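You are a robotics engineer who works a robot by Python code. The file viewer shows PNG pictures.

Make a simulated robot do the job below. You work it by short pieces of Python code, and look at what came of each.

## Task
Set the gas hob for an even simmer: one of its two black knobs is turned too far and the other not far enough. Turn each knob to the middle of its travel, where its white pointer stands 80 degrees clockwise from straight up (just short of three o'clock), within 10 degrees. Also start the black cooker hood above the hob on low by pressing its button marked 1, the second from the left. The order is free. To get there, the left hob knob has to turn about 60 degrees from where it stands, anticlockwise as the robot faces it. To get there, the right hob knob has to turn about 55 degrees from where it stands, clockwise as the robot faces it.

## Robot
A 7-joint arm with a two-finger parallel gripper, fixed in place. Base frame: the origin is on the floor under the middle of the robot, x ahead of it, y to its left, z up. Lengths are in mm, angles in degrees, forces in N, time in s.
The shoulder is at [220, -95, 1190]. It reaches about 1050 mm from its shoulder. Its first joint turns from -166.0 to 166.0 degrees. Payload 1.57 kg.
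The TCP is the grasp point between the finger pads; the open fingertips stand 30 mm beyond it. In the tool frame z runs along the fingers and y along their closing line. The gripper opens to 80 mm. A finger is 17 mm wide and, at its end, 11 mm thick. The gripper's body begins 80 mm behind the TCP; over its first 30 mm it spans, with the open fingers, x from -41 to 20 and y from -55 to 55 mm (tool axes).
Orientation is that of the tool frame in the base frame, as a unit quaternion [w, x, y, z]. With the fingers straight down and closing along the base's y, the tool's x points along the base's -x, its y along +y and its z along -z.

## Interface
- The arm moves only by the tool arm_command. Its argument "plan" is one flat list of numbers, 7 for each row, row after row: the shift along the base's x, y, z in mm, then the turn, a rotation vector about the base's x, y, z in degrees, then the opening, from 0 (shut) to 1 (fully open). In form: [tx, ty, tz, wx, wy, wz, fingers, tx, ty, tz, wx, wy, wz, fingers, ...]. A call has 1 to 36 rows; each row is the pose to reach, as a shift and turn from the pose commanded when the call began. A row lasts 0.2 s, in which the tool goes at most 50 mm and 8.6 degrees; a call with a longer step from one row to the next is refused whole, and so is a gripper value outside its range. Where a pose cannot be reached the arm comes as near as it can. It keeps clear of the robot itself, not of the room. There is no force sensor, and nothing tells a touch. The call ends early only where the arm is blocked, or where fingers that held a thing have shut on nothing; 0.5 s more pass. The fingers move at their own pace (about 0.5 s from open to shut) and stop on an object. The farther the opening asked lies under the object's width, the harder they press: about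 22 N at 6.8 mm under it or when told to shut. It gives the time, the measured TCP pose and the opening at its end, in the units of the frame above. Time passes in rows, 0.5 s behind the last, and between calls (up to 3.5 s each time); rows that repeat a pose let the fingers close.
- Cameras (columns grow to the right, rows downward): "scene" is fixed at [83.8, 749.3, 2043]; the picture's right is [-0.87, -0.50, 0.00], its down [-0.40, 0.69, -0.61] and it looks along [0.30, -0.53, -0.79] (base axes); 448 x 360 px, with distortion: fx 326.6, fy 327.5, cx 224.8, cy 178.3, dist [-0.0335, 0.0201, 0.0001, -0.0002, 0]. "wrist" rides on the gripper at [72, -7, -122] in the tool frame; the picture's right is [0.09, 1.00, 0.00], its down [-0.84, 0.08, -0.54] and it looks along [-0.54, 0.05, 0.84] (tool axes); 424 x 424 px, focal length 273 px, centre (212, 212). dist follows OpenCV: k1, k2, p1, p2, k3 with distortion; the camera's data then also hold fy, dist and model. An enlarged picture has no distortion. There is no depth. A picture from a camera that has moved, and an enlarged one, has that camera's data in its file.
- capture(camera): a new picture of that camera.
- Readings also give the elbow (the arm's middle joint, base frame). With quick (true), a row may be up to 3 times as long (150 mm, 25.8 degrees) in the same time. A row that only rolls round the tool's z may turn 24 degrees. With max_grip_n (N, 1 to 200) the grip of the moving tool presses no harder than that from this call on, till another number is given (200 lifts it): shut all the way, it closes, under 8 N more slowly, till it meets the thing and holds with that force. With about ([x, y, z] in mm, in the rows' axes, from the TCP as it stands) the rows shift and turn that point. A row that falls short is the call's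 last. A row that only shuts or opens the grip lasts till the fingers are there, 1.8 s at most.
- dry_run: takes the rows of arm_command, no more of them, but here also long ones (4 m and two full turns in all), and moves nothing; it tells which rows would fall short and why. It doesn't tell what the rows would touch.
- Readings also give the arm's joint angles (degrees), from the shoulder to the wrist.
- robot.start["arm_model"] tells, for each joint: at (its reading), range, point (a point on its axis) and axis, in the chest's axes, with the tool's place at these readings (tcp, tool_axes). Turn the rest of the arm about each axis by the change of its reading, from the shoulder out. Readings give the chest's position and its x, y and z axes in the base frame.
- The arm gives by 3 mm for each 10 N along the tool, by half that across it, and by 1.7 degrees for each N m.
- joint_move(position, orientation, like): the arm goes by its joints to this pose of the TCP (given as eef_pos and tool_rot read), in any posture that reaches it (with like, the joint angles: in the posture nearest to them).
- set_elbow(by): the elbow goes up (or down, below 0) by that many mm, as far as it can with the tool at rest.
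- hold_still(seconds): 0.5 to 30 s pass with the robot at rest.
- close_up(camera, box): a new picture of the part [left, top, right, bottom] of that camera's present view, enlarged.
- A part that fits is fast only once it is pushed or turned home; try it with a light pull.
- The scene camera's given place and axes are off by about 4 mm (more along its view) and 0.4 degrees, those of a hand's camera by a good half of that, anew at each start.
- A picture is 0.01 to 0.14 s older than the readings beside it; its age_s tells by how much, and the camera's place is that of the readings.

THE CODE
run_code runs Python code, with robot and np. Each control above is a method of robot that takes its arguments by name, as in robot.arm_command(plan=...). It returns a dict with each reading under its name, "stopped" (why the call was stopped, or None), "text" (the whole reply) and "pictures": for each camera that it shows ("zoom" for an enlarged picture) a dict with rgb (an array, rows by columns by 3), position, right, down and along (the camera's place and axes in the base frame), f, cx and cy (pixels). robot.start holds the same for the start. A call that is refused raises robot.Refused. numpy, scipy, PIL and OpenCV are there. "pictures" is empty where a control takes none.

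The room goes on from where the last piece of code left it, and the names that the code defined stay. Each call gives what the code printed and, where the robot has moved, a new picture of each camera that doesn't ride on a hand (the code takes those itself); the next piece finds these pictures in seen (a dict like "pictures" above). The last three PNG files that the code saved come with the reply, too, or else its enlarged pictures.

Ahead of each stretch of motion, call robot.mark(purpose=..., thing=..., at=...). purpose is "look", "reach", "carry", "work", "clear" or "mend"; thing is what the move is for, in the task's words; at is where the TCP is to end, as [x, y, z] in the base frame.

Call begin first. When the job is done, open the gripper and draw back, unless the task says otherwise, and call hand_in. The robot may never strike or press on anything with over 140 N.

Request:
begin()

```text
The code runs in /workdir/runs/start0.
time: 0.0
eef_pos: [570.0, 75.7, 1569.1]
tool_rot: [-0.001, 0.0, 1.0, 0.0]
finger_gap: 80.0
joint angles: [-25.2, -0.1, 1.0, 70.1, -55.7, 142.3, -29.5]
elbow: [257.4, -77.7, 1624.3]
chest position: [220.7, -0.4, 1188.9]
chest axes: [[1.0, -0.0002, -0.0008], [0.0002, 1.0, 0.0003], [0.0008, -0.0003, 1.0]]
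at 0 s; pictures: scene
```

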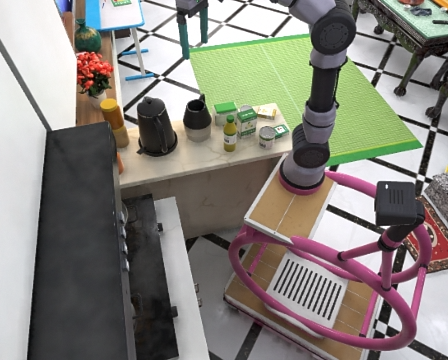

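```python
import pprint
s=robot.start
for k,v in s.items():
    if k!='pictures': print(k, v)
for k,p in s['pictures'].items():
    print(k,{a:b for a,b in p.items() if a!='rgb'})
from PIL import Image
w=robot.capture(camera='wrist')
print(w['text'])
p=w['pictures']['wrist']
print({a:b for a,b in p.items() if a!='rgb'})
Image.fromarray(p['rgb']).resize((848,848),Image.LANCZOS).save('w0.png')
Image.fromarray(s['pictures']['scene']['rgb']).resize((1344,1080),Image.LANCZOS).save('s0.png')
```

```text
stopped None
text time: 0.0
eef_pos: [570.0, 75.7, 1569.1]
tool_rot: [-0.001, 0.0, 1.0, 0.0]
finger_gap: 80.0
joint angles: [-25.2, -0.1, 1.0, 70.1, -55.7, 142.3, -29.5]
elbow: [257.4, -77.7, 1624.3]
chest position: [220.7, -0.4, 1188.9]
chest axes: [[1.0, -0.0002, -0.0008], [0.0002, 1.0, 0.0003], [0.0008, -0.0003, 1.0]]
time 0.0
eef_pos [570.0, 75.7, 1569.1]
tool_rot [-0.001, 0.0, 1.0, 0.0]
finger_gap 80.0
joint angles [-25.2, -0.1, 1.0, 70.1, -55.7, 142.3, -29.5]
elbow [257.4, -77.7, 1624.3]
chest position [220.7, -0.4, 1188.9]
chest axes [[1.0, -0.0002, -0.0008], [0.0002, 1.0, 0.0003], [0.0008, -0.0003, 1.0]]
arm_model {'at': [-25.17, -0.12, 1.01, 70.06, -55.67, 142.28, -29.47], 'range': [[-164.0, 164.0], [-84.0, 118.0], [-147.0, 147.0], [2.0, 147.0], [-164.0, 164.0], [-164.0, 164.0], [-172.0, 172.0]], 'point': [[-0.8, -94.7, -149.3], [-0.9, -94.6, 0.7], [-1.3, -94.7, 131.1], [34.3, -77.0, 435.4], [125.7, -32.0, 515.8], [346.6, 76.7, 605.8], [346.6, 76.6, 535.8]], 'axis': [[0.0008, -0.0003, -1.0], [-0.4253, 0.905, -0.0006], [-0.0026, -0.0006, 1.0], [-0.4412, 0.8974, -0.0007], [0.8427, 0.4146, 0.3435], [0.4266, 0.7536, -0.5001], [0.0008, -0.0004, -1.0]], 'slides': [False, False, False, False, False, False, False], 'tcp': [346.8, 76.6, 380.8], 'tool_axes': [[-1.0, 0.0002, -0.0008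], [0.0002, 1.0, -0.0004], [0.0008, -0.0004, -1.0]]}
scene {'position': array([  83.8,  749.3, 2043. ]), 'right': array([-0.8665, -0.4992,  0.    ]), 'down': array([-0.3952,  0.686 , -0.6109]), 'along': array([ 0.305 , -0.5294, -0.7917]), 'f': 326.6, 'cx': 224.8, 'cy': 178.3, 'fy': 327.5, 'dist': array([-0.0335,  0.0201,  0.0001, -0.0002,  0.    ]), 'model': 'radial', 'age_s': 0.125}
wrist {'position': array([ 496.7,   69. , 1690.9]), 'right': array([-0.0927,  0.9957, -0.    ]), 'down': array([0.8377, 0.0779, 0.5406]), 'along': array([ 0.5383,  0.0501, -0.8413]), 'f': 272.7, 'cx': 212.0, 'cy': 212.0, 'age_s': 0.04}
taken
{'position': array([ 496.7,   69. , 1690.9]), 'right': array([-0.0927,  0.9957, -0.    ]), 'down': array([0.8377, 0.0779, 0.5406]), 'along': array([ 0.5383,  0.0501, -0.8413]), 'f': 272.7, 'cx': 212.0, 'cy': 212.0, 'age_s': 0.04}
at 0 s; pictures: w0.png, s0.png
```

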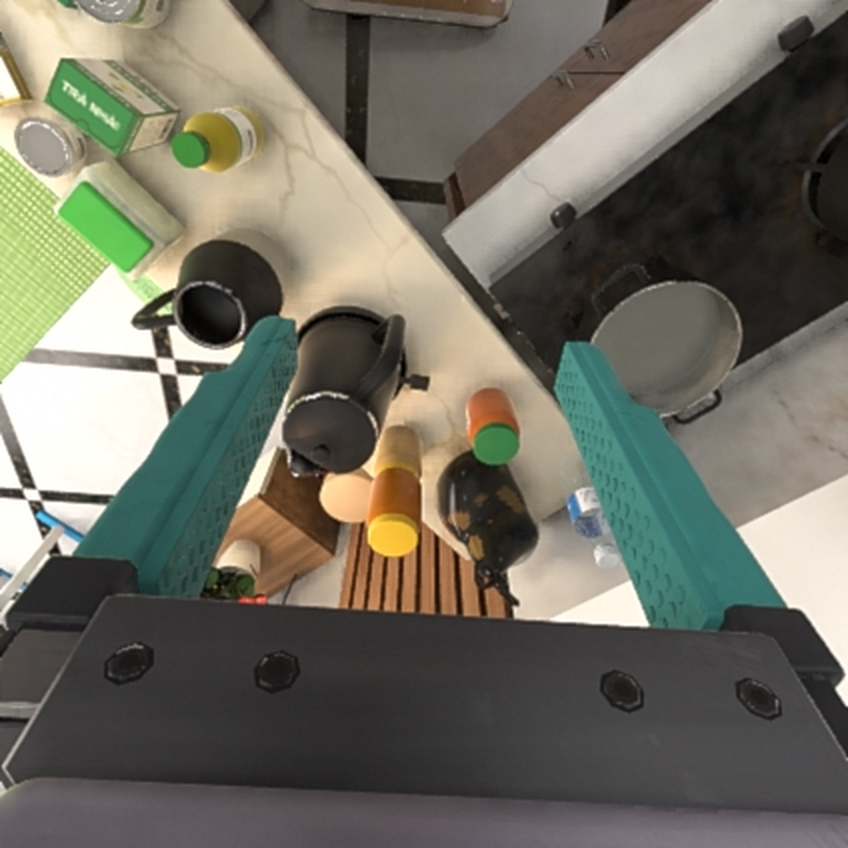

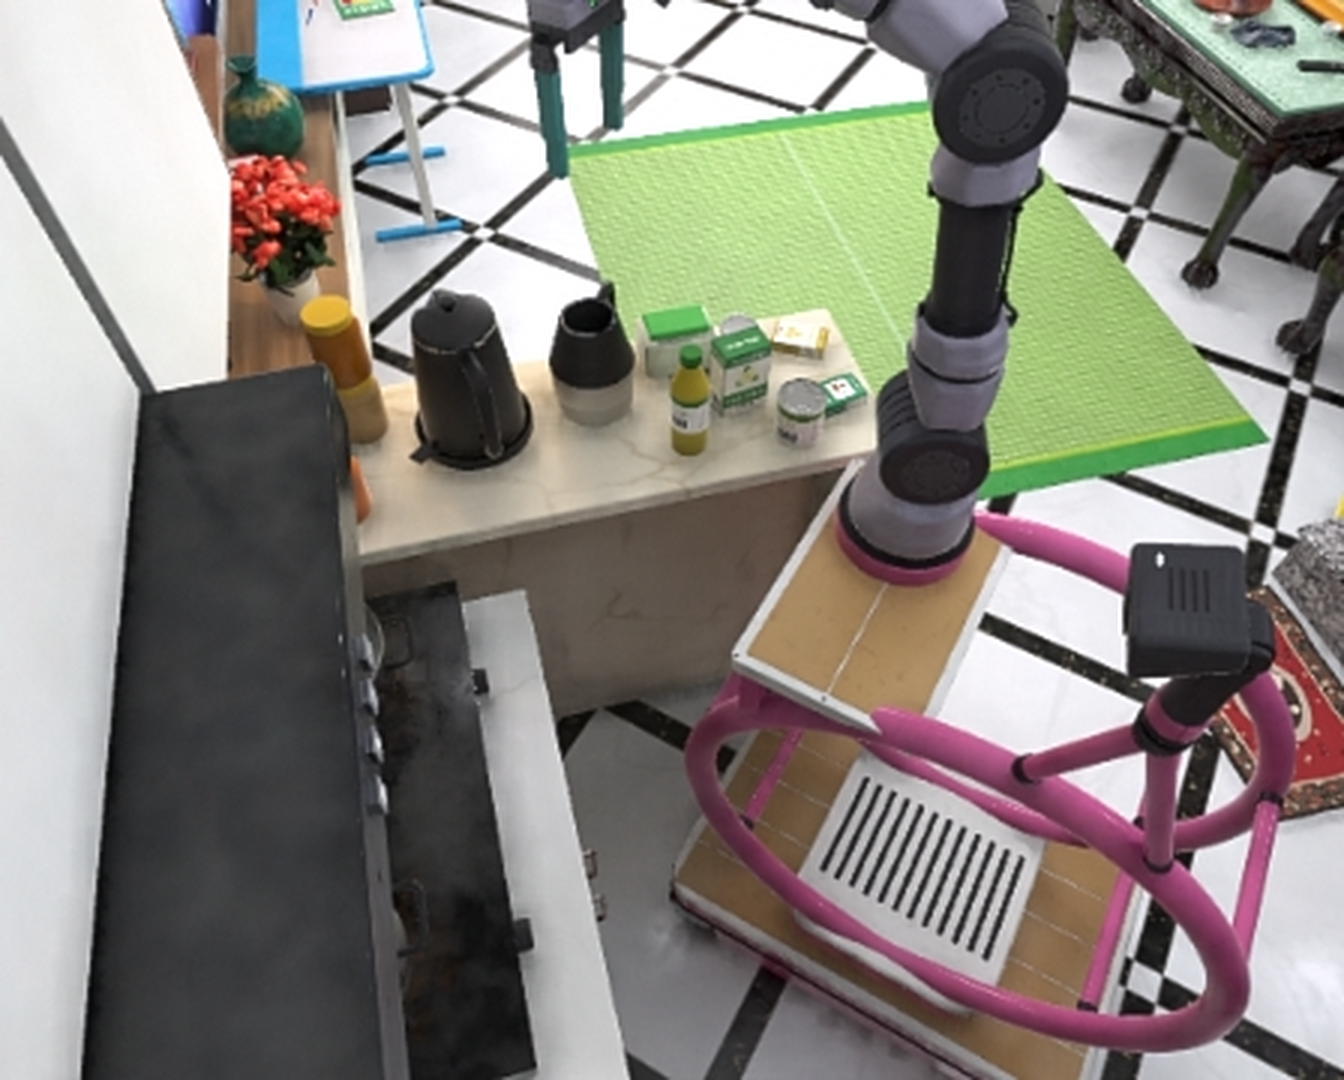

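```python
def zoom(cam,box,name=None):
    r=robot.close_up(camera=cam,box=box)
    p=r['pictures']['zoom']
    if name: Image.fromarray(p['rgb']).save(name)
    return p
z1=zoom('scene',[130,195,190,255],'z1.png')
z2=zoom('scene',[145,280,205,340],'z2.png')
z3=zoom('scene',[85,200,165,280],'z3.png')
for z in (z1,z2,z3): print({a:b for a,b in z.items() if a!='rgb'}, z['rgb'].shape)
```

```text
{'position': array([  83.8,  749.3, 2043. ]), 'right': array([-0.8665, -0.4992,  0.    ]), 'down': array([-0.3952,  0.686 , -0.6109]), 'along': array([ 0.305 , -0.5294, -0.7917]), 'f': 1947.8, 'cx': 611.6, 'cy': -99.5, 'age_s': 0.125} (358, 448, 3)
{'position': array([  83.8,  749.3, 2043. ]), 'right': array([-0.8665, -0.4992,  0.    ]), 'down': array([-0.3952,  0.686 , -0.6109]), 'along': array([ 0.305 , -0.5294, -0.7917]), 'f': 1923.9, 'cx': 519.1, 'cy': -599.2, 'age_s': 0.125} (358, 448, 3)
{'position': array([  83.8,  749.3, 2043. ]), 'right': array([-0.8665, -0.4992,  0.    ]), 'down': array([-0.3952,  0.686 , -0.6109]), 'along': array([ 0.305 , -0.5294, -0.7917]), 'f': 1452.8, 'cx': 670.2, 'cy': -96.3, 'age_s': 0.125} (358, 448, 3)
at 0 s; pictures: z1.png, z2.png, z3.png
```

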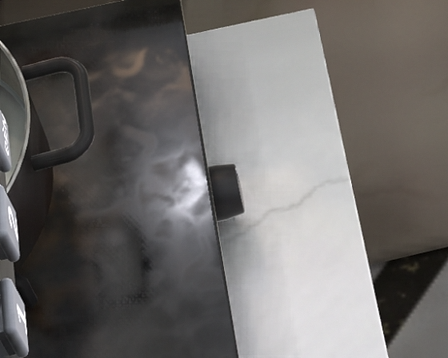

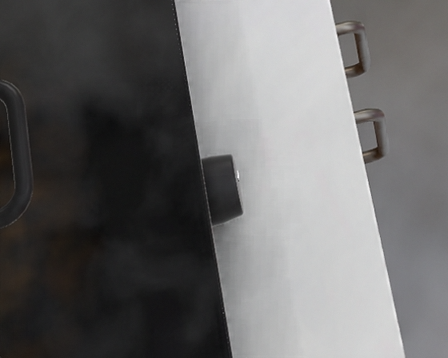

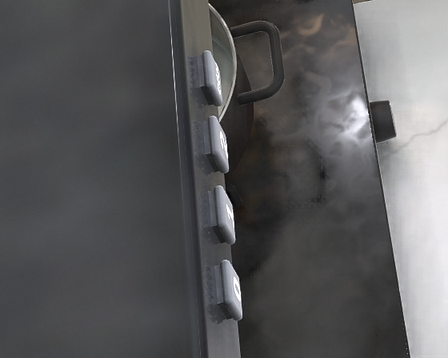

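```python
w0=p if False else w['pictures']['wrist']
z4=zoom('wrist',[246,72,316,142],'z4.png')
z5=zoom('wrist',[354,0,424,70],'z5.png')
z6=zoom('wrist',[212,0,424,212],'z6.png')
for z in (z4,z5,z6): print({a:b for a,b in z.items() if a!='rgb'}, z['rgb'].shape)
```

```text
{'position': array([ 496.7,   69. , 1690.9]), 'right': array([-0.0927,  0.9957, -0.    ]), 'down': array([0.8377, 0.0779, 0.5406]), 'along': array([ 0.5383,  0.0501, -0.8413]), 'f': 1651.5, 'cx': -205.9, 'cy': 848.0, 'age_s': 0.04} (424, 424, 3)
{'position': array([ 496.7,   69. , 1690.9]), 'right': array([-0.0927,  0.9957, -0.    ]), 'down': array([0.8377, 0.0779, 0.5406]), 'along': array([ 0.5383,  0.0501, -0.8413]), 'f': 1651.5, 'cx': -860.1, 'cy': 1284.1, 'age_s': 0.04} (424, 424, 3)
{'position': array([ 496.7,   69. , 1690.9]), 'right': array([-0.0927,  0.9957, -0.    ]), 'down': array([0.8377, 0.0779, 0.5406]), 'along': array([ 0.5383,  0.0501, -0.8413]), 'f': 545.3, 'cx': 0.0, 'cy': 424.0, 'age_s': 0.04} (424, 424, 3)
at 0 s; pictures: z4.png, z5.png, z6.png
```

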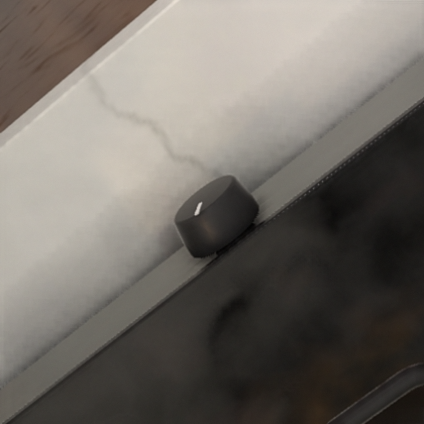

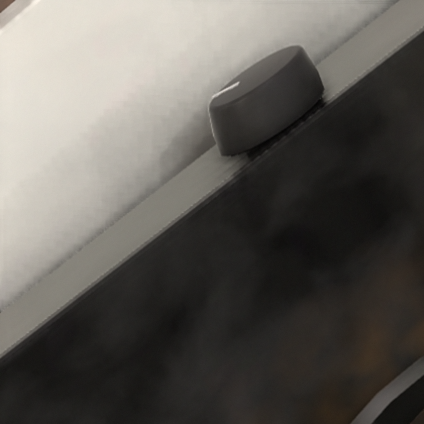

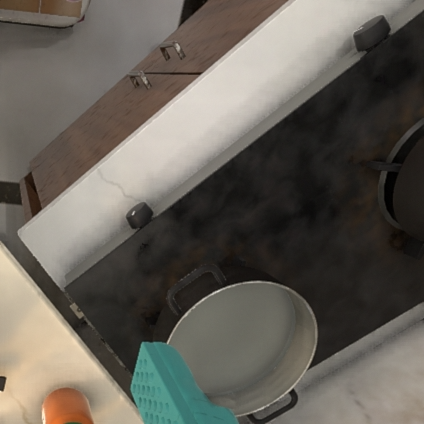

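```python
np.set_printoptions(precision=2,suppress=True)
def ray(p,u,v):
    d=np.array(p['right'])*(u-p['cx'])/p['f']+np.array(p['down'])*(v-p['cy'])/p.get('fy',p['f'])+np.array(p['along'])
    return np.array(p['position'],float),d/np.linalg.norm(d)
def tri(*rays):
    A=np.zeros((3,3));b=np.zeros(3)
    for o,d in rays:
        M=np.eye(3)-np.outer(d,d);A+=M;b+=M@o
    x=np.linalg.solve(A,b)
    return x,[float(np.linalg.norm(np.cross(x-o,d))) for o,d in rays]
def proj(p,X):
    d=np.array(X)-p['position']
    z=d@p['along']
    return np.array([p['cx']+p['f']*(d@p['right'])/z,p['cy']+p.get('fy',p['f'])*(d@p['down'])/z]).T
def onz(r,z):
    o,d=r;return o+d*(z-o[2])/d[2]
def onplane(r,P,n):
    o,d=r;return o+d*((P-o)@n)/(d@n)
KR,e=tri(ray(z1,239,189),ray(z4,204,199));print('right knob face',KR,e)
KL,e=tri(ray(z2,238,184),ray(z5,255,75));print('left knob face',KL,e)
print(KL-KR,np.linalg.norm(KL-KR),np.degrees(np.arctan2(*(KL-KR)[[1,0]])))
C,e=tri(ray(z1,314,9),ray(z6,18,233));print('counter corner',C,e)
H,e=tri(ray(z1,181,-3),ray(z6,64,290));print('hob corner',H,e)
```

```text
right knob face [651.67 289.37 823.57] [1.9434740423831445, 1.9434740423831827]
left knob face [401.08 539.78 817.39] [1.7869699137115769, 1.786969913711511]
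[-250.59  250.41   -6.17] 354.31422876494094 135.01974707311052
counter corner [710.82 118.98 790.48] [3.071524149745088, 3.0715241497450583]
hob corner [770.8  195.01 859.66] [0.2991367858253179, 0.2991367858252596]
at 0 s; pictures: none, as the robot has not moved
```

```python
from scipy.spatial.transform import Rotation as Rot, Slerp
n=np.array([1,1,0])/2**.5; l=np.array([-1,1,0])/2**.5; up=np.array([0,0,1.])
F=np.array([n,l,up])
def hf(X): return F@np.array(X)
def bf(h): return F.T@np.array(h,float)
print('KR',hf(KR),'KL',hf(KL),'C',hf(C),'H',hf(H),'cam',hf(z1['position']),'tcp',hf(s['eef_pos']),'shoulder',hf([220,-95,1190]))
bp=[(232,290),(225,214),(219,143),(212,78)]
for z in (1400,1450,1500,1550,1600):
    print(z,[hf(onz(ray(z3,*b),z)) for b in bp])
sc=s['pictures']['scene']
for z in (1450,1500,1550,1600,1650):
    print('hood top',z,[hf(onz(ray(sc,u/3,v/3),z)) for u,v in [(325,365),(142,395),(82,1078),(380,1078)]])
for z in (1030,):
    print('platform',z,[(onz(ray(sc,u/3,v/3),z)) for u,v in [(735,660),(858,462),(1010,545),(905,735)]])
z7=zoom('scene',[95,225,155,285],'z7.png')
z8=zoom('scene',[0,100,200,360],'z8.png')
z9=zoom('scene',[160,0,240,64],'z9.png')
```

```text
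KR [ 665.41 -256.19  823.57] KL [665.29  98.07 817.39] C [ 586.76 -418.49  790.48] H [ 682.93 -407.14  859.66] cam [ 589.09  470.58 2043.  ] tcp [ 456.58 -349.52 1569.1 ] shoulder [  88.39 -222.74 1190.  ]
1400 [array([ 715.3 ,  157.17, 1400.  ]), array([ 715.42,  117.55, 1400.  ]), array([ 715.28,   78.04, 1400.  ]), array([ 715.88,   39.28, 1400.  ])]
1450 [array([ 705.49,  181.54, 1450.  ]), array([ 705.59,  145.  , 1450.  ]), array([ 705.46,  108.57, 1450.  ]), array([ 706.02,   72.82, 1450.  ])]
1500 [array([ 695.67,  205.91, 1500.  ]), array([ 695.77,  172.46, 1500.  ]), array([ 695.65,  139.09, 1500.  ]), array([ 696.16,  106.36, 1500.  ])]
1550 [array([ 685.86,  230.28, 1550.  ]), array([ 685.95,  199.91, 1550.  ]), array([ 685.84,  169.62, 1550.  ]), array([ 686.3,  139.9, 1550. ])]
1600 [array([ 676.04,  254.66, 1600.  ]), array([ 676.12,  227.36, 1600.  ]), array([ 676.03,  200.14, 1600.  ]), array([ 676.45,  173.43, 1600.  ])]
hood top 1450 [array([ 718.86, -233.73, 1450.  ]), array([ 872.48, -236.26, 1450.  ]), array([ 872.03,  300.23, 1450.  ]), array([ 717.81,  341.71, 1450.  ])]
hood top 1500 [array([ 707.92, -174.34, 1500.  ]), array([ 848.59, -176.66, 1500.  ]), array([ 848.17,  314.6 , 1500.  ]), array([ 706.96,  352.57, 1500.  ])]
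hood top 1550 [array([ 696.98, -114.96, 1550.  ]), array([ 824.7 , -117.06, 1550.  ]), array([ 824.31,  328.96, 1550.  ]), array([ 696.1 ,  363.44, 1550.  ])]
hood top 1600 [array([ 686.04,  -55.57, 1600.  ]), array([ 800.8 ,  -57.46, 1600.  ]), array([ 800.46,  343.32, 1600.  ]), array([ 685.25,  374.31, 1600.  ])]
hood top 1650 [array([ 675.09,    3.81, 1650.  ]), array([ 776.91,    2.13, 1650.  ]), array([ 776.6 ,  357.69, 1650.  ]), array([ 674.4 ,  385.17, 1650.  ])]
platform 1030 [array([ 318.08,  198.31, 1030.  ]), array([ 317.18, -165.26, 1030.  ]), array([  89.06, -130.86, 1030.  ]), array([ 106.55,  188.49, 1030.  ])]
at 0 s; pictures: z7.png, z8.png, z9.png
```

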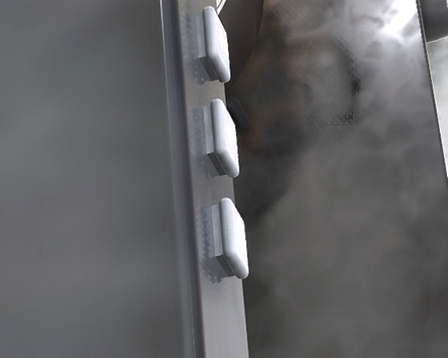

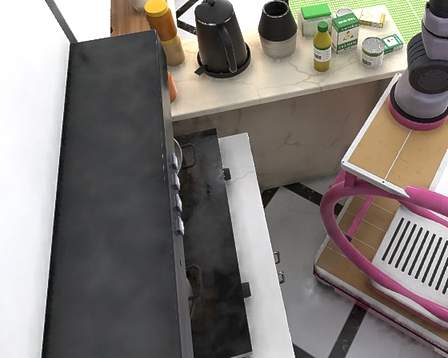

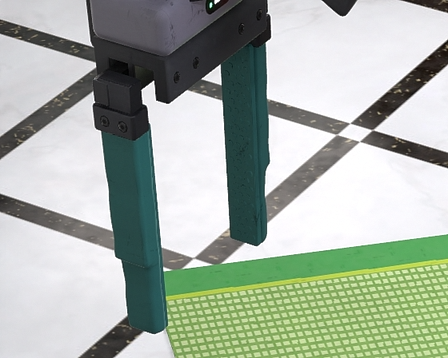

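```python
from scipy.optimize import least_squares
am=s['arm_model']; CH=np.array(s['chest position']); CA=np.array(s['chest axes'])
q0=np.array(am['at']); PT=np.array(am['point']); AX=np.array(am['axis']); AX/=np.linalg.norm(AX,axis=1)[:,None]; RG=np.array(am['range'])
def fk(q,allp=False):
    R=np.eye(3);t=np.zeros(3);pts=[]
    for i in range(7):
        pts.append(R@PT[i]+t)
        Ri=Rot.from_rotvec(AX[i]*np.radians(q[i]-q0[i])).as_matrix()
        t=t+R@(PT[i]-Ri@PT[i]);R=R@Ri
    P=CH+CA.T@(R@np.array(am['tcp'])+t); Rt=CA.T@R@np.array(am['tool_axes']).T
    if allp: return P,Rt,[CH+CA.T@x for x in pts]
    return P,Rt
def q2R(q): return Rot.from_quat([q[1],q[2],q[3],q[0]])
def R2q(R):
    x=R.as_quat();return [x[3],x[0],x[1],x[2]]
def ik(P,R,qi,wreg=0.02):
    def f(q):
        p,r=fk(q)
        return np.r_[p-P,5*np.degrees((Rot.from_matrix(r)*R.inv()).as_rotvec()),wreg*(q-qi)]
    r=least_squares(f,np.clip(qi,RG[:,0]+.1,RG[:,1]-.1),bounds=(RG[:,0],RG[:,1]))
    return r.x,np.linalg.norm(r.fun[:6])
print(fk(q0))
def toolR(pitch=0,roll=0,yaw=0):
    # fingers along n, camera on top; pitch down about l ; roll clockwise (about n) ; yaw about z
    R0=Rot.from_matrix(np.array([up,-l,n]).T)
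    return Rot.from_rotvec(n*np.radians(roll))*Rot.from_rotvec(up*np.radians(yaw))*Rot.from_rotvec(l*np.radians(pitch))*R0
print(toolR(20).as_matrix())
Rs=q2R(s['tool_rot']);Ps=np.array(s['eef_pos'])
def track(q,wps,N=15,show=True):
    P,R=fk(q);R=Rot.from_matrix(R)
    for P1,R1 in wps:
        sl=Slerp([0,1],Rot.concatenate([R,R1]))
        for t in np.linspace(0,1,N+1)[1:]:
            q,e=ik(P+(P1-P)*t,sl(t),q)
            if show and (round(t*N)%5==0 or e>1):
                pts=fk(q,True)[2]
                print(round(t,2),q.round(0),round(e,1),'elbow',hf(pts[3]).round(0),'wrist',hf(pts[5]).round(0))
        P,R=P1,R1;print()
    return q
print(np.degrees((toolR(0)*Rs.inv()).as_rotvec()))
q=track(q0,[(bf([560,160,1480]),toolR(0)),(bf([560,98,850]),toolR(15,30)),(bf([650,98,825]),toolR(15,30)),(bf([650,98,825]),toolR(15,-30)),(bf([580,-256,840]),toolR(15,-28)),(bf([650,-256,825]),toolR(15,-28)),(bf([650,-256,825]),toolR(15,28))])
```

```text
-30.  196. 1229.] wrist [ 342.  109. 1163.]
0.67 [ 25. -84. 101. 131. 164.  29. 108.] 40.0 elbow [ -20.  199. 1227.] wrist [ 346.  103. 1141.]
0.73 [ 27. -84. 105. 130. 164.  31. 109.] 54.8 elbow [  -6.  202. 1224.] wrist [ 351.   96. 1118.]
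0.8 [ 30. -84. 109. 130. 164.  34. 110.] 69.8 elbow [  11.  206. 1222.] wrist [ 358.   89. 1096.]
0.87 [ 33. -84. 113. 129. 164.  38. 109.] 84.9 elbow [  32.  209. 1219.] wrist [ 366.   80. 1073.]
0.93 [ 37. -84. 117. 128. 164.  43. 107.] 99.8 elbow [  60.  212. 1217.] wrist [ 377.   67. 1048.]
1.0 [ 42. -84. 122. 128. 164.  51. 101.] 114.0 elbow [ 102.  213. 1214.] wrist [ 391.   43. 1019.]

0.07 [ 44. -84. 122. 127. 164.  53.  99.] 113.9 elbow [ 112.  213. 1213.] wrist [ 397.   40. 1016.]
0.13 [ 45. -84. 123. 126. 164.  54.  98.] 113.8 elbow [ 122.  212. 1213.] wrist [ 403.   37. 1013.]
0.2 [ 46. -84. 123. 126. 164.  55.  96.] 113.7 elbow [ 131.  211. 1213.] wrist [ 410.   34. 1010.]
0.27 [ 48. -84. 124. 125. 164.  56.  95.] 113.5 elbow [ 141.  210. 1213.] wrist [ 416.   31. 1006.]
0.33 [ 49. -84. 124. 124. 164.  57.  93.] 113.4 elbow [ 151.  209. 1212.] wrist [ 422.   27. 1003.]
0.4 [ 50. -84. 125. 124. 164.  58.  92.] 113.2 elbow [ 161.  207. 1212.] wrist [ 428.   24. 1000.]
0.47 [ 52. -84. 125. 123. 164.  59.  90.] 113.0 elbow [ 171.  205. 1212.] wrist [434.  21. 996.]
0.53 [ 53. -84. 126. 122. 164.  61.  89.] 112.8 elbow [ 181.  203. 1211.] wrist [440.  17. 992.]
0.6 [ 54. -84. 126. 121. 164.  62.  87.] 112.6 elbow [ 191.  201. 1211.] wrist [446.  14. 988.]
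0.67 [ 56. -84. 127. 121. 164.  63.  86.] 112.3 elbow [ 201.  198. 1211.] wrist [452.  10. 984.]
0.73 [ 57. -84. 128. 120. 164.  64.  84.] 112.1 elbow [ 212.  196. 1210.] wrist [458.   6. 979.]
0.8 [ 59. -84. 128. 119. 164.  66.  82.] 111.8 elbow [ 223.  192. 1210.] wrist [464.   2. 974.]
0.87 [ 60. -84. 129. 118. 164.  67.  79.] 111.5 elbow [ 235.  188. 1209.] wrist [470.  -3. 967.]
0.93 [ 63. -84. 131. 117. 164.  70.  76.] 111.1 elbow [ 250.  182. 1209.] wrist [475. -10. 958.]
1.0 [ 77. -79. 147. 116. 164.  88.  46.] 102.5 elbow [ 339.  131. 1240.] wrist [470. -33. 915.]

0.07 [ 77. -78. 147. 116. 164.  87.  43.] 105.7 elbow [ 339.  131. 1244.] wrist [470. -33. 918.]
0.13 [ 78. -78. 147. 116. 164.  85.  40.] 109.0 elbow [ 339.  130. 1247.] wrist [471. -32. 921.]
0.2 [ 78. -78. 147. 116. 164.  84.  36.] 112.5 elbow [ 339.  129. 1250.] wrist [471. -32. 924.]
0.27 [ 78. -77. 147. 116. 164.  83.  33.] 116.3 elbow [ 340.  128. 1253.] wrist [472. -32. 926.]
0.33 [ 78. -77. 147. 117. 164.  83.  30.] 120.2 elbow [ 340.  128. 1256.] wrist [473. -32. 929.]
0.4 [ 78. -76. 147. 117. 164.  82.  26.] 124.2 elbow [ 341.  127. 1259.] wrist [473. -32. 931.]
0.47 [ 78. -76. 147. 117. 164.  81.  23.] 128.5 elbow [ 341.  126. 1261.] wrist [474. -32. 933.]
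0.53 [ 78. -76. 147. 117. 164.  80.  19.] 132.8 elbow [ 342.  125. 1263.] wrist [474. -33. 935.]
0.6 [ 78. -76. 147. 117. 164.  80.  16.] 137.3 elbow [ 342.  124. 1265.] wrist [474. -33. 936.]
0.67 [ 78. -75. 147. 117. 164.  80.  12.] 141.9 elbow [ 343.  124. 1266.] wrist [475. -34. 937.]
0.73 [ 78. -75. 147. 117. 164.  79.   8.] 146.5 elbow [ 343.  123. 1267.] wrist [475. -35. 939.]
0.8 [ 79. -75. 147. 117. 164.  79.   4.] 151.2 elbow [ 344.  122. 1268.] wrist [475. -36. 939.]
0.87 [ 79. -75. 147. 118. 164.  79.   0.] 156.0 elbow [ 345.  121. 1269.] wrist [475. -37. 940.]
0.93 [ 79. -75. 147. 118. 164.  80.  -4.] 160.7 elbow [ 346.  121. 1269.] wrist [475. -38. 940.]
1.0 [ 79. -75. 147. 118. 164.  80.  -8.] 165.4 elbow [ 346.  120. 1269.] wrist [475. -40. 940.]

0.07 [ 80. -76. 147. 120. 164.  84.  -9.] 156.9 elbow [ 351.  117. 1265.] wrist [465. -57. 938.]
0.13 [ 81. -76. 147. 122. 164.  87. -11.] 148.2 elbow [ 357.  114. 1260.] wrist [456. -73. 936.]
0.2 [ 82. -77. 147. 124. 164.  90. -12.] 139.3 elbow [ 363.  110. 1256.] wrist [448. -89. 934.]
0.27 [ 83. -78. 147. 125. 164.  93. -13.] 130.1 elbow [ 369.  106. 1250.] wrist [ 439. -104.  933.]
0.33 [ 84. -78. 147. 127. 164.  95. -14.] 120.8 elbow [ 375.  102. 1244.] wrist [ 431. -119.  931.]
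0.4 [ 85. -79. 147. 128. 164.  98. -14.] 111.4 elbow [ 382.   97. 1238.] wrist [ 423. -133.  929.]
0.47 [ 86. -80. 147. 129. 164. 100. -15.] 101.8 elbow [ 388.   91. 1231.] wrist [ 416. -147.  927.]
0.53 [ 87. -81. 147. 130. 164. 102. -16.] 92.0 elbow [ 395.   85. 1224.] wrist [ 409. -160.  925.]
0.6 [ 88. -82. 147. 131. 164. 105. -16.] 82.1 elbow [ 403.   79. 1216.] wrist [ 402. -174.  922.]
0.67 [ 90. -83. 147. 132. 164. 107. -17.] 72.1 elbow [ 410.   71. 1208.] wrist [ 395. -187.  920.]
0.73 [ 91. -84. 147. 133. 164. 109. -17.] 62.0 elbow [ 418.   63. 1201.] wrist [ 389. -200.  918.]
0.8 [ 93. -84. 147. 134. 164. 109. -17.] 52.1 elbow [ 426.   54. 1201.] wrist [ 384. -210.  920.]
0.87 [ 95. -84. 147. 134. 164. 110. -18.] 42.9 elbow [ 434.   43. 1201.] wrist [ 381. -220.  922.]
0.93 [ 96. -84. 147. 135. 164. 111. -18.] 35.2 elbow [ 442.   32. 1201.] wrist [ 377. -230.  924.]
1.0 [ 98. -84. 147. 135. 164. 111. -19.] 29.9 elbow [ 451.   20. 1201.] wrist [ 375. -241.  925.]

0.07 [ 99. -84. 147. 134. 164. 111. -19.] 29.2 elbow [ 452.   18. 1201.] wrist [ 379. -241.  923.]
0.13 [ 99. -84. 147. 134. 164. 110. -19.] 28.5 elbow [ 453.   16. 1201.] wrist [ 383. -242.  921.]
0.2 [ 99. -84. 147. 133. 164. 110. -19.] 27.9 elbow [ 455.   14. 1201.] wrist [ 387. -242.  919.]
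0.27 [100. -84. 147. 132. 164. 109. -19.] 27.3 elbow [ 456.   12. 1201.] wrist [ 391. -243.  917.]
0.33 [100. -84. 147. 132. 164. 109. -19.] 26.8 elbow [ 457.   10. 1201.] wrist [ 395. -244.  915.]
0.4 [100. -84. 147. 131. 164. 108. -19.] 26.3 elbow [ 458.    8. 1201.] wrist [ 399. -244.  913.]
0.47 [100. -84. 147. 130. 164. 108. -19.] 25.9 elbow [ 460.    6. 1201.] wrist [ 403. -245.  911.]
0.53 [101. -84. 147. 130. 164. 107. -19.] 25.6 elbow [ 461.    4. 1201.] wrist [ 407. -245.  910.]
0.6 [101. -84. 147. 129. 164. 107. -20.] 25.3 elbow [ 462.    2. 1201.] wrist [ 411. -246.  908.]
0.67 [101. -84. 147. 128. 164. 107. -20.] 25.1 elbow [ 463.    0. 1201.] wrist [ 415. -246.  906.]
0.73 [102. -84. 147. 128. 164. 106. -20.] 25.0 elbow [ 464.   -2. 1201.] wrist [ 419. -247.  904.]
0.8 [102. -84. 147. 127. 164. 106. -20.] 24.9 elbow [ 466.   -4. 1201.] wrist [ 423. -247.  903.]
0.87 [102. -84. 147. 126. 164. 105. -20.] 24.8 elbow [ 467.   -6. 1201.] wrist [ 428. -248.  901.]
0.93 [103. -84. 147. 125. 164. 105. -20.] 24.8 elbow [ 468.   -8. 1201.] wrist [ 432. -249.  900.]
1.0 [103. -84. 147. 125. 164. 104. -20.] 24.9 elbow [ 469.  -10. 1201.] wrist [ 436. -249.  898.]

0.07 [103. -84. 147. 125. 164. 104. -16.] 21.2 elbow [ 468.   -9. 1201.] wrist [ 436. -248.  898.]
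0.13 [103. -84. 147. 125. 164. 103. -12.] 17.8 elbow [ 468.   -8. 1201.] wrist [ 437. -247.  898.]
0.2 [102. -84. 147. 125. 164. 103.  -8.] 15.0 elbow [ 467.   -6. 1201.] wrist [ 437. -246.  898.]
0.27 [102. -84. 147. 124. 164. 103.  -5.] 13.2 elbow [ 466.   -5. 1201.] wrist [ 438. -245.  898.]
0.33 [103. -84. 147. 124. 163. 104.  -2.] 12.5 elbow [ 468.   -8. 1201.] wrist [ 438. -247.  898.]
0.4 [103. -84. 147. 124. 161. 105.   1.] 12.1 elbow [ 470.  -12. 1201.] wrist [ 437. -251.  898.]
0.47 [104. -84. 147. 124. 159. 106.   4.] 11.8 elbow [ 473.  -16. 1201.] wrist [ 437. -255.  898.]
0.53 [105. -84. 147. 124. 157. 108.   7.] 11.7 elbow [ 475.  -21. 1201.] wrist [ 437. -258.  897.]
0.6 [105. -84. 147. 124. 155. 109.  10.] 11.8 elbow [ 477.  -25. 1201.] wrist [ 437. -262.  897.]
0.67 [106. -84. 147. 124. 153. 111.  12.] 12.1 elbow [ 479.  -29. 1201.] wrist [ 437. -266.  897.]
0.73 [106. -84. 147. 124. 151. 112.  15.] 12.5 elbow [ 482.  -34. 1201.] wrist [ 437. -270.  897.]
0.8 [107. -84. 147. 124. 150. 113.  17.] 13.1 elbow [ 484.  -38. 1201.] wrist [ 438. -274.  897.]
0.87 [108. -84. 147. 124. 148. 115.  20.] 13.9 elbow [ 486.  -43. 1201.] wrist [ 438. -277.  896.]
0.93 [108. -84. 147. 124. 146. 116.  23.] 14.8 elbow [ 488.  -47. 1201.] wrist [ 438. -281.  896.]
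1.0 [109. -84. 147. 124. 144. 118.  25.] 15.9 elbow [ 489.  -51. 1201.] wrist [ 438. -285.  896.]
at 0 s; pictures: none, as the robot has not moved
```

```python
rng=np.random.default_rng(0)
def ik_fix(P,R,q3,qi):
    idx=[0,1,3,4,5,6]
    def mk(x):
        q=np.zeros(7);q[idx]=x;q[2]=q3;return q
    def f(x):
        p,r=fk(mk(x))
        return np.r_[p-P,5*np.degrees((Rot.from_matrix(r)*R.inv()).as_rotvec())]
    r=least_squares(f,qi[idx],method='lm',max_nfev=200)
    q=mk(r.x);q=(q+180)%360-180
    return q,np.linalg.norm(r.fun)
def sols(P,R,q3s=(-40,0,40)):
    out=[]
    for q3 in q3s:
        found=[]
        for q5,q6 in [(-90,80),(90,80),(-90,-80),(90,-80),(0,80),(0,-80)]:
            q,e=ik_fix(P,R,q3,np.array([-60+q3,50,q3,100,q5,q6,0.]))
            if e<1 and not any(np.abs(q-x).max()<1 for x in found): found.append(q)
        out+=found
    return out
keys={'pre':(bf([560,160,1480]),toolR(0)),'btn':(bf([675,160,1480]),toolR(0)),'L':(bf([650,98,825]),toolR(15,0)),'R':(bf([650,-256,825]),toolR(15,0))}
for k,(P,R) in keys.items():
    print(k)
    for q in sols(P,R):
        ok=((q>RG[:,0])&(q<RG[:,1])).all()
        pts=fk(q,True)[2]
        print('  ',q.round(0),ok,'elbow',hf(pts[3]).round(0),pts[3].round(0))
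```

```text
pre
   [-138.    9.  -40.  110. -121.   65.  -75.] True elbow [ 109. -124. 1614.] [ 165.  -11. 1614.]
   [-138.    9.  -40.  110.   94.  -65.  140.] True elbow [ 109. -124. 1614.] [ 165.  -11. 1614.]
   [-102.    7.    0.  110. -126.   72.  -79.] True elbow [ 138. -145. 1616.] [ 200.   -5. 1616.]
   [-102.    7.    0.  110.   94.  -72.  141.] True elbow [ 138. -145. 1616.] [ 200.   -5. 1616.]
   [ -66.    9.   40.  110. -131.   79.  -83.] True elbow [ 169. -163. 1614.] [ 235.    4. 1614.]
   [-66.   9.  40. 110.  94. -79. 141.] True elbow [ 169. -163. 1614.] [ 235.    4. 1614.]
btn
   [-123.   19.  -40.   98. -118.   47.  -66.] True elbow [ 149.  -59. 1589.] [ 147.   64. 1589.]
   [-123.   19.  -40.   98.   87.  -47.  138.] True elbow [ 149.  -59. 1589.] [ 147.   64. 1589.]
   [ -67.   87.  -40.  -75. -158. -112.   78.] False elbow [ 502.  -84. 1184.] [ 415.  296. 1184.]
   [ -92.   16.    0.   98. -127.   60.  -75.] True elbow [ 196. -108. 1597.] [ 215.   62. 1597.]
   [-92.  16.   0.  98.  85. -60. 137.] True elbow [ 196. -108. 1597.] [ 215.   62. 1597.]
   [ -60.   19.   40.   98. -136.   72.  -84.] True elbow [ 248. -152. 1589.] [ 283.   68. 1589.]
   [-60.  19.  40.  98.  84. -72. 136.] True elbow [ 248. -152. 1589.] [ 283.   68. 1589.]
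L
   [-123.   87.  -40.  106. -139.   50.   19.] True elbow [ 203.  198. 1179.] [   3.  284. 1179.]
   [-123.   87.  -40.  106.   67.  -50. -135.] True elbow [ 203.  198. 1179.] [   3.  284. 1179.]
   [ -88.   74.    0.  106. -163.   89.  -26.] True elbow [ 402.   70. 1269.] [ 235.  334. 1269.]
   [ -88.   74.    0.  106.   69.  -89. -154.] True elbow [ 402.   70. 1269.] [ 235.  334. 1269.]
   [-53.  87.  40. 106. 157. 119. -76.] True elbow [ 516. -138. 1179.] [ 463.  267. 1179.]
   [ -53.   87.   40.  106.   57. -119. -176.] False elbow [ 516. -138. 1179.] [ 463.  267. 1179.]
R
   [-85.  93. -40. 123. 167. 104.  19.] False elbow [ 436.   36. 1138.] [ 283.  334. 1138.]
   [ -85.   93.  -40.  123.   52. -104.  -95.] True elbow [ 436.   36. 1138.] [ 283.  334. 1138.]
   [-39.  75.   0. 123. 137. 115. -40.] True elbow [ 517. -264. 1261.] [ 552.  179. 1261.]
   [ -39.   75.    0.  123.   33. -115. -144.] True elbow [ 517. -264. 1262.] [ 552.  179. 1262.]
   [  6.  93.  40. 123. 126.  93. -82.] True elbow [ 380. -543. 1138.] [ 653. -115. 1138.]
   [  6.  93.  40. 123.   2. -93. 154.] True elbow [ 380. -543. 1138.] [ 653. -115. 1138.]
at 0 s; pictures: none, as the robot has not moved
```

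```python
for z in (950,1000,1030):
    print('ring',z,[(onz(ray(sc,u/3,v/3),z)).round(0) for u,v in [(690,760),(730,865),(800,925),(950,1000),(1100,1045),(1245,990)]])
for z in (1200,1300,1400):
    print('head',z,[(onz(ray(sc,u/3,v/3),z)).round(0) for u,v in [(1130,548),(1130,670),(1160,730)]])
for name,lk,rolls in (('L',98,(30,-30)),('R',-256,(-28,28))):
  for pitch in (0,10,20):
    for roll in rolls:
        R=toolR(pitch,roll);P=bf([675,lk,820])-R.apply([0,0,24])
        out=[]
        for q3 in (-40,-20,0):
            q,e=ik_fix(P,R,q3,np.array([-80+q3,80,q3,110,60,-80,-140.]))
            out.append(q.round(0))
        print(name,pitch,roll,*out)
def row_to(P1,R1,P0,R0,g): return list(P1-P0)+list(np.degrees((R1*R0.inv()).as_rotvec()))+[g]
for P,R in [(bf([560,160,1480]),toolR(0,90)),(bf([590,98,835]),toolR(10,30)),(bf([650,98,825]),toolR(10,-30)),(bf([590,-256,835]),toolR(10,-28))]:
    print(robot.dry_run(plan=row_to(P,R,Ps,Rs,1))['text'])
```

```text
ring 950 [array([319., 303., 950.]), array([219., 391., 950.]), array([123., 410., 950.]), array([-43., 400., 950.]), array([-189.,  365.,  950.]), array([-305.,  238.,  950.])]
ring 1000 [array([ 308.,  324., 1000.]), array([ 213.,  407., 1000.]), array([ 121.,  426., 1000.]), array([ -38.,  416., 1000.]), array([-176.,  382., 1000.]), array([-288.,  262., 1000.])]
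ring 1030 [array([ 302.,  336., 1030.]), array([ 209.,  417., 1030.]), array([ 120.,  435., 1030.]), array([ -34.,  426., 1030.]), array([-169.,  393., 1030.]), array([-277.,  276., 1030.])]
head 1200 [array([ -25.,  -44., 1200.]), array([ -63.,  107., 1200.]), array([-104.,  158., 1200.])]
head 1300 [array([ -12.,   50., 1300.]), array([ -45.,  183., 1300.]), array([ -81.,  228., 1300.])]
head 1400 [array([   1.,  144., 1400.]), array([ -28.,  259., 1400.]), array([ -59.,  298., 1400.])]
L 0 30 [-125.   96.  -40.   99.   88.  -64. -107.] [-107.   86.  -20.   99.   84.  -90. -109.] [ -89.   82.    0.   99.   80. -111. -113.]
L 0 -30 [-125.   96.  -40.   99.   88.  -64. -167.] [-107.   86.  -20.   99.   84.  -90. -169.] [ -89.   82.    0.   99.   80. -111. -173.]
L 10 30 [-123.   91.  -40.  105.   70.  -61.  -98.] [-105.   81.  -20.  105.   70.  -83. -108.] [ -86.   77.    0.  105.   67. -101. -117.]
L 10 -30 [-125.   91.  -40.  101.   84.  -52. -175.] [-108.   81.  -20.  101.   82.  -76. -179.] [-90.  78.   0. 101.  80. -96. 178.]
L 20 30 [-120.   86.  -40.  110.   51.  -61.  -90.] [-102.   76.  -20.  110.   55.  -77. -107.] [ -83.   73.    0.  110.   54.  -90. -121.]
L 20 -30 [-124.   86.  -40.  101.   84.  -40.  173.] [-108.   76.  -20.  101.   83.  -63.  170.] [-91.  74.   0. 101.  81. -83. 167.]
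R 0 -28 [ -89.  103.  -40.  117.   76. -112. -116.] [ -63.   88.  -20.  117.   70. -138. -129.] [ -39.   84.    0.  117.   50. -143. -154.]
R 0 28 [ -89.  103.  -40.  117.   76. -112.  -60.] [ -63.   88.  -20.  117.   70. -138.  -73.] [ -39.   84.    0.  117.   50. -143.  -98.]
R 10 -28 [ -90.   97.  -40.  121.   63.  -99. -123.] [ -66.   83.  -20.  121.   58. -119. -142.] [ -43.   79.    0.  121.   47. -126. -163.]
R 10 28 [ -83.   97.  -40.  121.   62. -117.  -61.] [ -59.   83.  -20.  121.   49. -128.  -85.] [ -36.   79.    0.  121.   30. -124. -113.]
R 20 -28 [ -90.   90.  -40.  124.   50.  -86. -131.] [ -68.   77.  -20.  124.   50. -100. -152.] [ -46.   73.    0.  124.   45. -109. -172.]
R 20 28 [ -77.   90.  -40.  123.   44. -117.  -67.] [ -55.   77.  -20.  123.   28. -115.  -96.] [ -33.   73.    0.  123.   13. -106. -123.]
every row is in reach
would fall short: row 1 (row 1: joint 4 at its end (1 is at the shoulder); short by 358.0 mm and 68.0 degrees; another posture of the arm reaches the last pose)
would fall short: row 1 (row 1: the arm would meet the robot's body; short by 197.0 mm and 28.0 degrees; another posture of the arm reaches the last pose)
would fall short: row 1 (row 1: joint 4 at its end (1 is at the shoulder); short by 292.0 mm and 50.0 degrees; another posture of the arm reaches the last pose)
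at 0 s; pictures: scene
```

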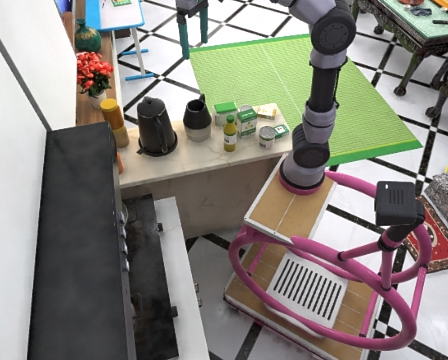

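```python
for y in (190,230):
    print('ring',y,[(onplane(ray(sc,u/3,v/3),np.array([0,y,0]),np.array([0,1,0]))).round(0) for u,v in [(730,700),(700,760),(735,850),(800,915),(950,985),(1100,1030),(1235,990),(1160,860),(1020,760),(880,720)]])
za=zoom('scene',[215,150,448,360],'za.png')
for roll in (60,90):
  for pitch in (0,):
    R=toolR(pitch,roll);P=bf([570,163,1482])
    for q3 in (-20,0,20):
        qb,e=ik_fix(P,R,q3,np.array([-90+q3,15,q3,100,90,-60,-140.]))
        print(roll,qb.round(0),e)
    qb,e=ik_fix(P,R,0,np.array([-90,15,0,100,90,-60,-140.]))
    for t in np.linspace(0,1,11):
        p_,r_,pts=fk(q0+(qb-q0)*t,True)
        d=(P-Ps)/np.linalg.norm(P-Ps)
        print(round(t,1),'tcp',hf(p_).round(0),'dir',hf(r_[:,2]),'cam',hf(p_+r_@[72,-7,-122]).round(0),'wrist',hf(pts[5]).round(0),'off',np.linalg.norm(np.cross(p_-Ps,d)).round(0))
```

```text
ring 190 [array([323., 190., 912.]), array([362., 190., 691.]), array([289., 190., 420.]), array([154., 190., 290.]), array([-105.,  190.,  357.]), array([-294.,  190.,  508.]), array([-337.,  190.,  834.]), array([-176.,  190., 1032.]), array([  -9.,  190., 1093.]), array([ 138.,  190., 1039.])]
ring 230 [array([306., 230., 993.]), array([342., 230., 787.]), array([274., 230., 536.]), array([149., 230., 415.]), array([-91., 230., 478.]), array([-267.,  230.,  617.]), array([-307.,  230.,  921.]), array([-157.,  230., 1104.]), array([  -3.,  230., 1161.]), array([ 134.,  230., 1110.])]
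60 [-119.    8.  -20.  108.   93.  -67. -160.] 2.5740358216351036e-13
60 [-101.    8.    0.  108.   93.  -71. -160.] 1.3149872457477226e-13
60 [ -83.    8.   20.  108.   93.  -74. -160.] 7.089256589346744e-13
0.0 tcp [ 455. -348. 1569.] dir [-0. -0. -1.] cam [ 399. -302. 1691.] wrist [ 455. -348. 1794.] off 2.0
0.1 tcp [ 517. -306. 1542.] dir [ 0.13 -0.01 -0.99] cam [ 429. -298. 1654.] wrist [ 487. -302. 1765.] off 52.0
0.2 tcp [ 580. -237. 1522.] dir [ 0.31  0.06 -0.95] cam [ 481. -276. 1615.] wrist [ 510. -251. 1735.] off 99.0
0.3 tcp [ 632. -147. 1513.] dir [ 0.48  0.21 -0.85] cam [ 539. -228. 1584.] wrist [ 524. -194. 1704.] off 129.0
0.4 tcp [ 666.  -51. 1517.] dir [ 0.62  0.37 -0.69] cam [ 587. -159. 1565.] wrist [ 527. -136. 1673.] off 140.0
0.5 tcp [ 681.   36. 1529.] dir [ 0.71  0.5  -0.5 ] cam [ 614.  -86. 1557.] wrist [ 521.  -76. 1641.] off 139.0
0.6 tcp [ 681.  103. 1541.] dir [ 0.79  0.54 -0.3 ] cam [ 617.  -23. 1555.] wrist [ 503.  -18. 1609.] off 132.0
0.7 tcp [ 670.  146. 1545.] dir [ 0.86  0.49 -0.14] cam [ 599.   24. 1552.] wrist [ 476.   37. 1577.] off 119.0
0.8 tcp [ 649.  168. 1534.] dir [ 0.93  0.36 -0.05] cam [ 562.   56. 1545.] wrist [ 440.   86. 1545.] off 94.0
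0.9 tcp [ 617.  172. 1511.] dir [ 0.98  0.19 -0.01] cam [ 510.   81. 1534.] wrist [ 396.  129. 1513.] off 54.0
1.0 tcp [ 570.  163. 1482.] dir [ 1. -0. -0.] cam [ 448.  104. 1524.] wrist [ 345.  163. 1482.] off 0.0
90 [-119.    8.  -20.  108.   93.  -67. -130.] 4.12584447670273e-13
90 [-101.    8.    0.  108.   93.  -71. -130.] 4.3161836071462006e-13
90 [ -83.    8.   20.  108.   93.  -74. -130.] 5.749603256071385e-13
0.0 tcp [ 455. -348. 1569.] dir [-0. -0. -1.] cam [ 399. -302. 1691.] wrist [ 455. -348. 1794.] off 2.0
0.1 tcp [ 517. -306. 1542.] dir [ 0.13 -0.01 -0.99] cam [ 429. -294. 1654.] wrist [ 487. -302. 1765.] off 52.0
0.2 tcp [ 580. -237. 1522.] dir [ 0.31  0.06 -0.95] cam [ 478. -269. 1615.] wrist [ 510. -251. 1735.] off 99.0
0.3 tcp [ 632. -147. 1513.] dir [ 0.48  0.21 -0.85] cam [ 532. -220. 1581.] wrist [ 524. -194. 1704.] off 129.0
0.4 tcp [ 666.  -51. 1517.] dir [ 0.62  0.37 -0.69] cam [ 575. -153. 1558.] wrist [ 527. -136. 1673.] off 140.0
0.5 tcp [ 681.   36. 1529.] dir [ 0.71  0.5  -0.5 ] cam [ 601.  -81. 1544.] wrist [ 521.  -76. 1641.] off 139.0
0.6 tcp [ 681.  103. 1541.] dir [ 0.79  0.54 -0.3 ] cam [ 606.  -18. 1536.] wrist [ 503.  -18. 1609.] off 132.0
0.7 tcp [ 670.  146. 1545.] dir [ 0.86  0.49 -0.14] cam [ 592.   29. 1527.] wrist [ 476.   37. 1577.] off 119.0
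0.8 tcp [ 649.  168. 1534.] dir [ 0.93  0.36 -0.05] cam [ 559.   60. 1515.] wrist [ 440.   86. 1545.] off 94.0
0.9 tcp [ 617.  172. 1511.] dir [ 0.98  0.19 -0.01] cam [ 510.   78. 1500.] wrist [ 396.  129. 1513.] off 54.0
1.0 tcp [ 570.  163. 1482.] dir [ 1. -0. -0.] cam [ 448.   91. 1489.] wrist [ 345.  163. 1482.] off 0.0
at 0 s; pictures: za.png
```

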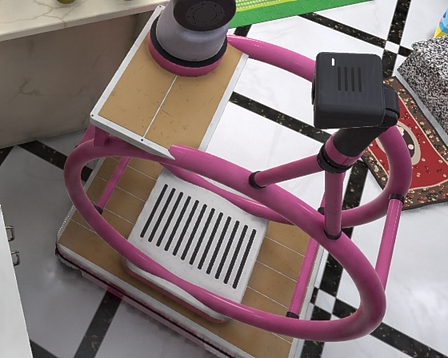

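```python
def line_l(*obs):
    # lines parallel to l: each obs gives plane; solve n,z
    A=[];b=[]
    for p,u,v in obs:
        o,d=ray(p,u,v);o=hf(o);d=hf(d)
        m=np.array([d[2],-d[0]]);m/=np.linalg.norm(m)
        A.append(m);b.append(m@o[[0,2]])
    return np.linalg.lstsq(np.array(A),np.array(b),rcond=None)[0]
print('counter edge',line_l((z1,314,9),(z1,386,350),(z2,332,5),(z2,403,350),(z4,0,140),(z4,168,0)))
print('hob top edge',line_l((z1,188,35),(z1,239,350),(z2,176,5),(z2,231,350),(z4,8,423),(z4,423,88)))
print('hob bottom', hf(onplane(ray(z4,0,391),bf([684,0,0]),n)),hf(onplane(ray(z4,8,423),bf([684,0,0]),n)))
def path_info(qa,qb,show=False):
    Pa=fk(qa)[0];Pb=fk(qb)[0];d=(Pb-Pa)/np.linalg.norm(Pb-Pa)
    mx=0;off=0;zmin=1e9
    for t in np.linspace(0,1,21):
        p_,r_,pts=fk(qa+(qb-qa)*t,True)
        ps=[p_+r_@np.array(x) for x in ([0,52,30],[0,-52,30],[100,0,-110],[0,60,-80],[0,-60,-80])]
        mx=max(mx,max(hf(x)[0] for x in ps));off=max(off,np.linalg.norm(np.cross(p_-Pa,d)));zmin=min(zmin,p_[2])
        if show and round(t*20)%2==0: print(round(t,1),'tcp',hf(p_).round(0),'dir',hf(r_[:,2]),'cam',hf(p_+r_@[72,-7,-122]).round(0),'wrist',hf(pts[5]).round(0))
    return round(mx),round(off),round(zmin)
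for pos,yaw,pitch in [([520,100,1500],20,5),([520,60,1500],25,5),([540,100,1495],20,0),([500,0,1510],30,0),([520,60,1500],15,0),([500,130,1490],10,0),([540,60,1495],30,0)]:
    R=Rot.from_rotvec(up*np.radians(yaw))*Rot.from_rotvec(l*np.radians(pitch))*toolR(0,70);P=bf(pos)
    qb,e=ik_fix(P,R,0,np.array([-90,15,0,100,70,-50,-140.]))
    print(pos,yaw,pitch,qb.round(0),round(e,2),path_info(q0,qb))
```

```text
counter edge [589.68 759.35]
hob top edge [684.08 843.32]
hob bottom [ 684.   -392.68  801.83] [ 684.   -394.15  852.64]
[520, 100, 1500] 20 5 [ -93.  -11.    0.  123.   72.  -37. -156.] 0.0 (656, 99, 1500)
[520, 60, 1500] 25 5 [ -84.  -16.    0.  127.   50.  -24. -144.] 0.0 (642, 92, 1493)
[540, 100, 1495] 20 0 [ -91.   -8.    0.  124.   59.  -41. -141.] 0.0 (676, 111, 1490)
[500, 0, 1510] 30 0 [-72. -23.   0. 133.  -3. -24. -96.] 0.0 (635, 114, 1490)
[520, 60, 1500] 15 0 [ -91.  -13.    0.  127.   68.  -45. -147.] 0.0 (661, 103, 1500)
[500, 130, 1490] 10 0 [-104.   -5.    0.  121.   86.  -63. -149.] 0.0 (682, 136, 1490)
[540, 60, 1495] 30 0 [ -79.  -13.    0.  128.   16.  -29. -110.] 0.0 (672, 124, 1471)
at 0 s; pictures: none, as the robot has not moved
```

```python
R=Rot.from_rotvec(up*np.radians(20))*Rot.from_rotvec(l*np.radians(7))*toolR(0,90);P=bf([520,85,1500])
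qb,e=ik_fix(P,R,0,np.array([-90,15,0,100,70,-50,-140.]))
print(qb,e,path_info(q0,qb,True))
assert path_info(q0,qb)[0]<655
robot.mark(purpose='reach',thing='cooker hood button marked 1',at=[float(x) for x in P])
r=robot.joint_move(position=[float(x) for x in P],orientation=[float(x) for x in R2q(R)],like=[float(x) for x in qb])
print(r['text'])
def cap(name,cam='wrist',k=2):
    p=robot.capture(camera=cam)['pictures'][cam]
    h,w_=p['rgb'].shape[:2]
    Image.fromarray(p['rgb']).resize((w_*k,h*k),Image.LANCZOS).save(name)
    return p
w1=cap('w1.png')
Pc,Rc=P,R
```

```text
0.0 tcp [ 455. -348. 1569.] dir [-0. -0. -1.] cam [ 399. -302. 1691.] wrist [ 455. -348. 1794.]
0.1 tcp [ 492. -306. 1547.] dir [ 0.1  -0.   -0.99] cam [ 408. -294. 1661.] wrist [ 469. -306. 1770.]
0.2 tcp [ 530. -250. 1527.] dir [ 0.24  0.05 -0.97] cam [ 434. -278. 1628.] wrist [ 475. -262. 1745.]
0.3 tcp [ 561. -179. 1515.] dir [ 0.38  0.17 -0.91] cam [ 467. -246. 1597.] wrist [ 475. -218. 1720.]
0.4 tcp [ 581. -104. 1512.] dir [ 0.5   0.31 -0.81] cam [ 498. -200. 1573.] wrist [ 469. -174. 1693.]
0.5 tcp [ 589.  -32. 1516.] dir [ 0.59  0.45 -0.67] cam [ 518. -148. 1558.] wrist [ 455. -133. 1666.]
0.6 tcp [ 586.   28. 1524.] dir [ 0.67  0.54 -0.51] cam [ 525.  -98. 1550.] wrist [ 435.  -95. 1639.]
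0.7 tcp [ 575.   70. 1531.] dir [ 0.73  0.58 -0.35] cam [ 518.  -59. 1546.] wrist [ 410.  -61. 1611.]
0.8 tcp [ 561.   93. 1531.] dir [ 0.8   0.55 -0.23] cam [ 499.  -35. 1541.] wrist [ 380.  -31. 1583.]
0.9 tcp [ 543.   97. 1521.] dir [ 0.87  0.47 -0.15] cam [ 469.  -24. 1533.] wrist [ 347.   -8. 1555.]
1.0 tcp [ 520.   85. 1500.] dir [ 0.93  0.34 -0.12] cam [ 432.  -24. 1522.] wrist [ 310.    9. 1528.]
[ -91.17  -12.6     0.    122.79   74.64  -33.11 -141.43] 4.194391699853082e-13 (648, 90, 1500)
time: 4.5
eef_pos: [309.0, 429.1, 1499.6]
tool_rot: [-0.648, 0.73, -0.164, 0.144]
finger_gap: 80.0
joint angles: [-86.1, -12.5, 4.3, 122.9, 73.4, -32.3, -139.9]
elbow: [211.8, -147.7, 1622.7]
chest position: [220.5, -0.2, 1188.9]
chest axes: [[1.0, 0.0, -0.0006], [0.0, 1.0, 0.0002], [0.0006, -0.0002, 1.0]]
at 4 s; pictures: scene, w1.png
```

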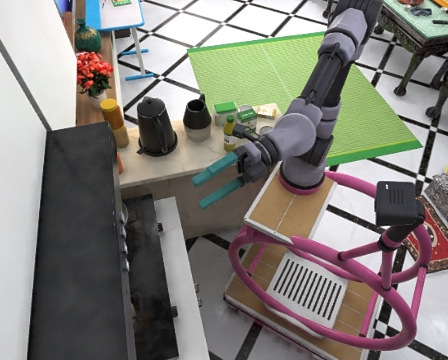

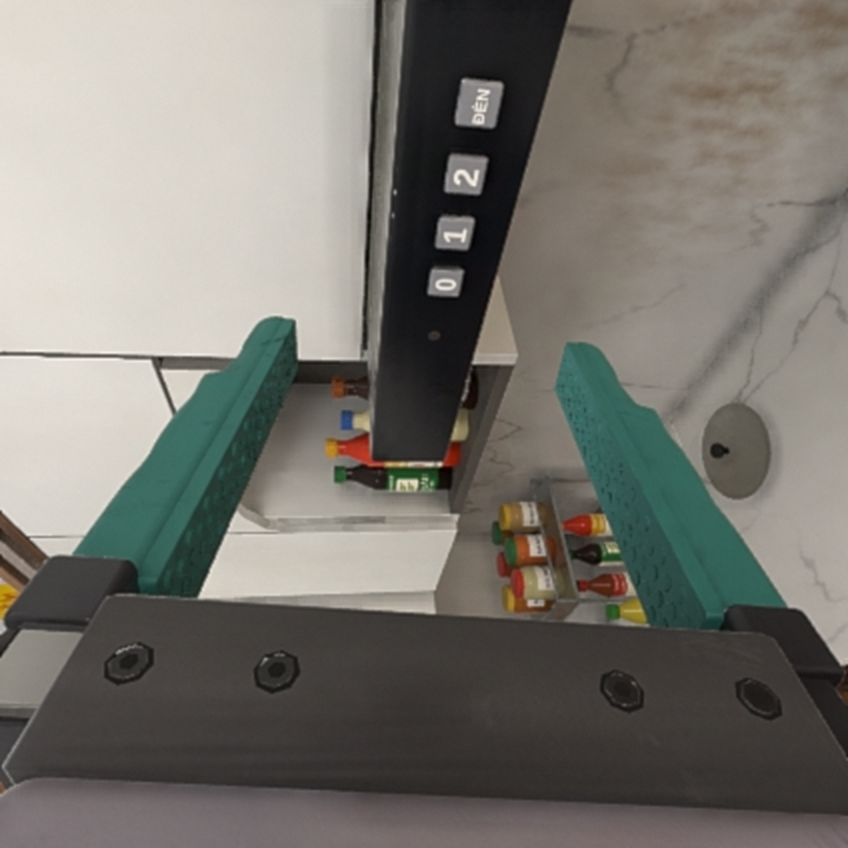

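```python
y1=zoom('wrist',[160,30,310,180],'y1.png')
y2=zoom('scene',[85,205,173,275],'y2.png')
y3=zoom('scene',[180,150,260,214],'y3.png')
r1=r
```

```text
at 4 s; pictures: y1.png, y2.png, y3.png
```

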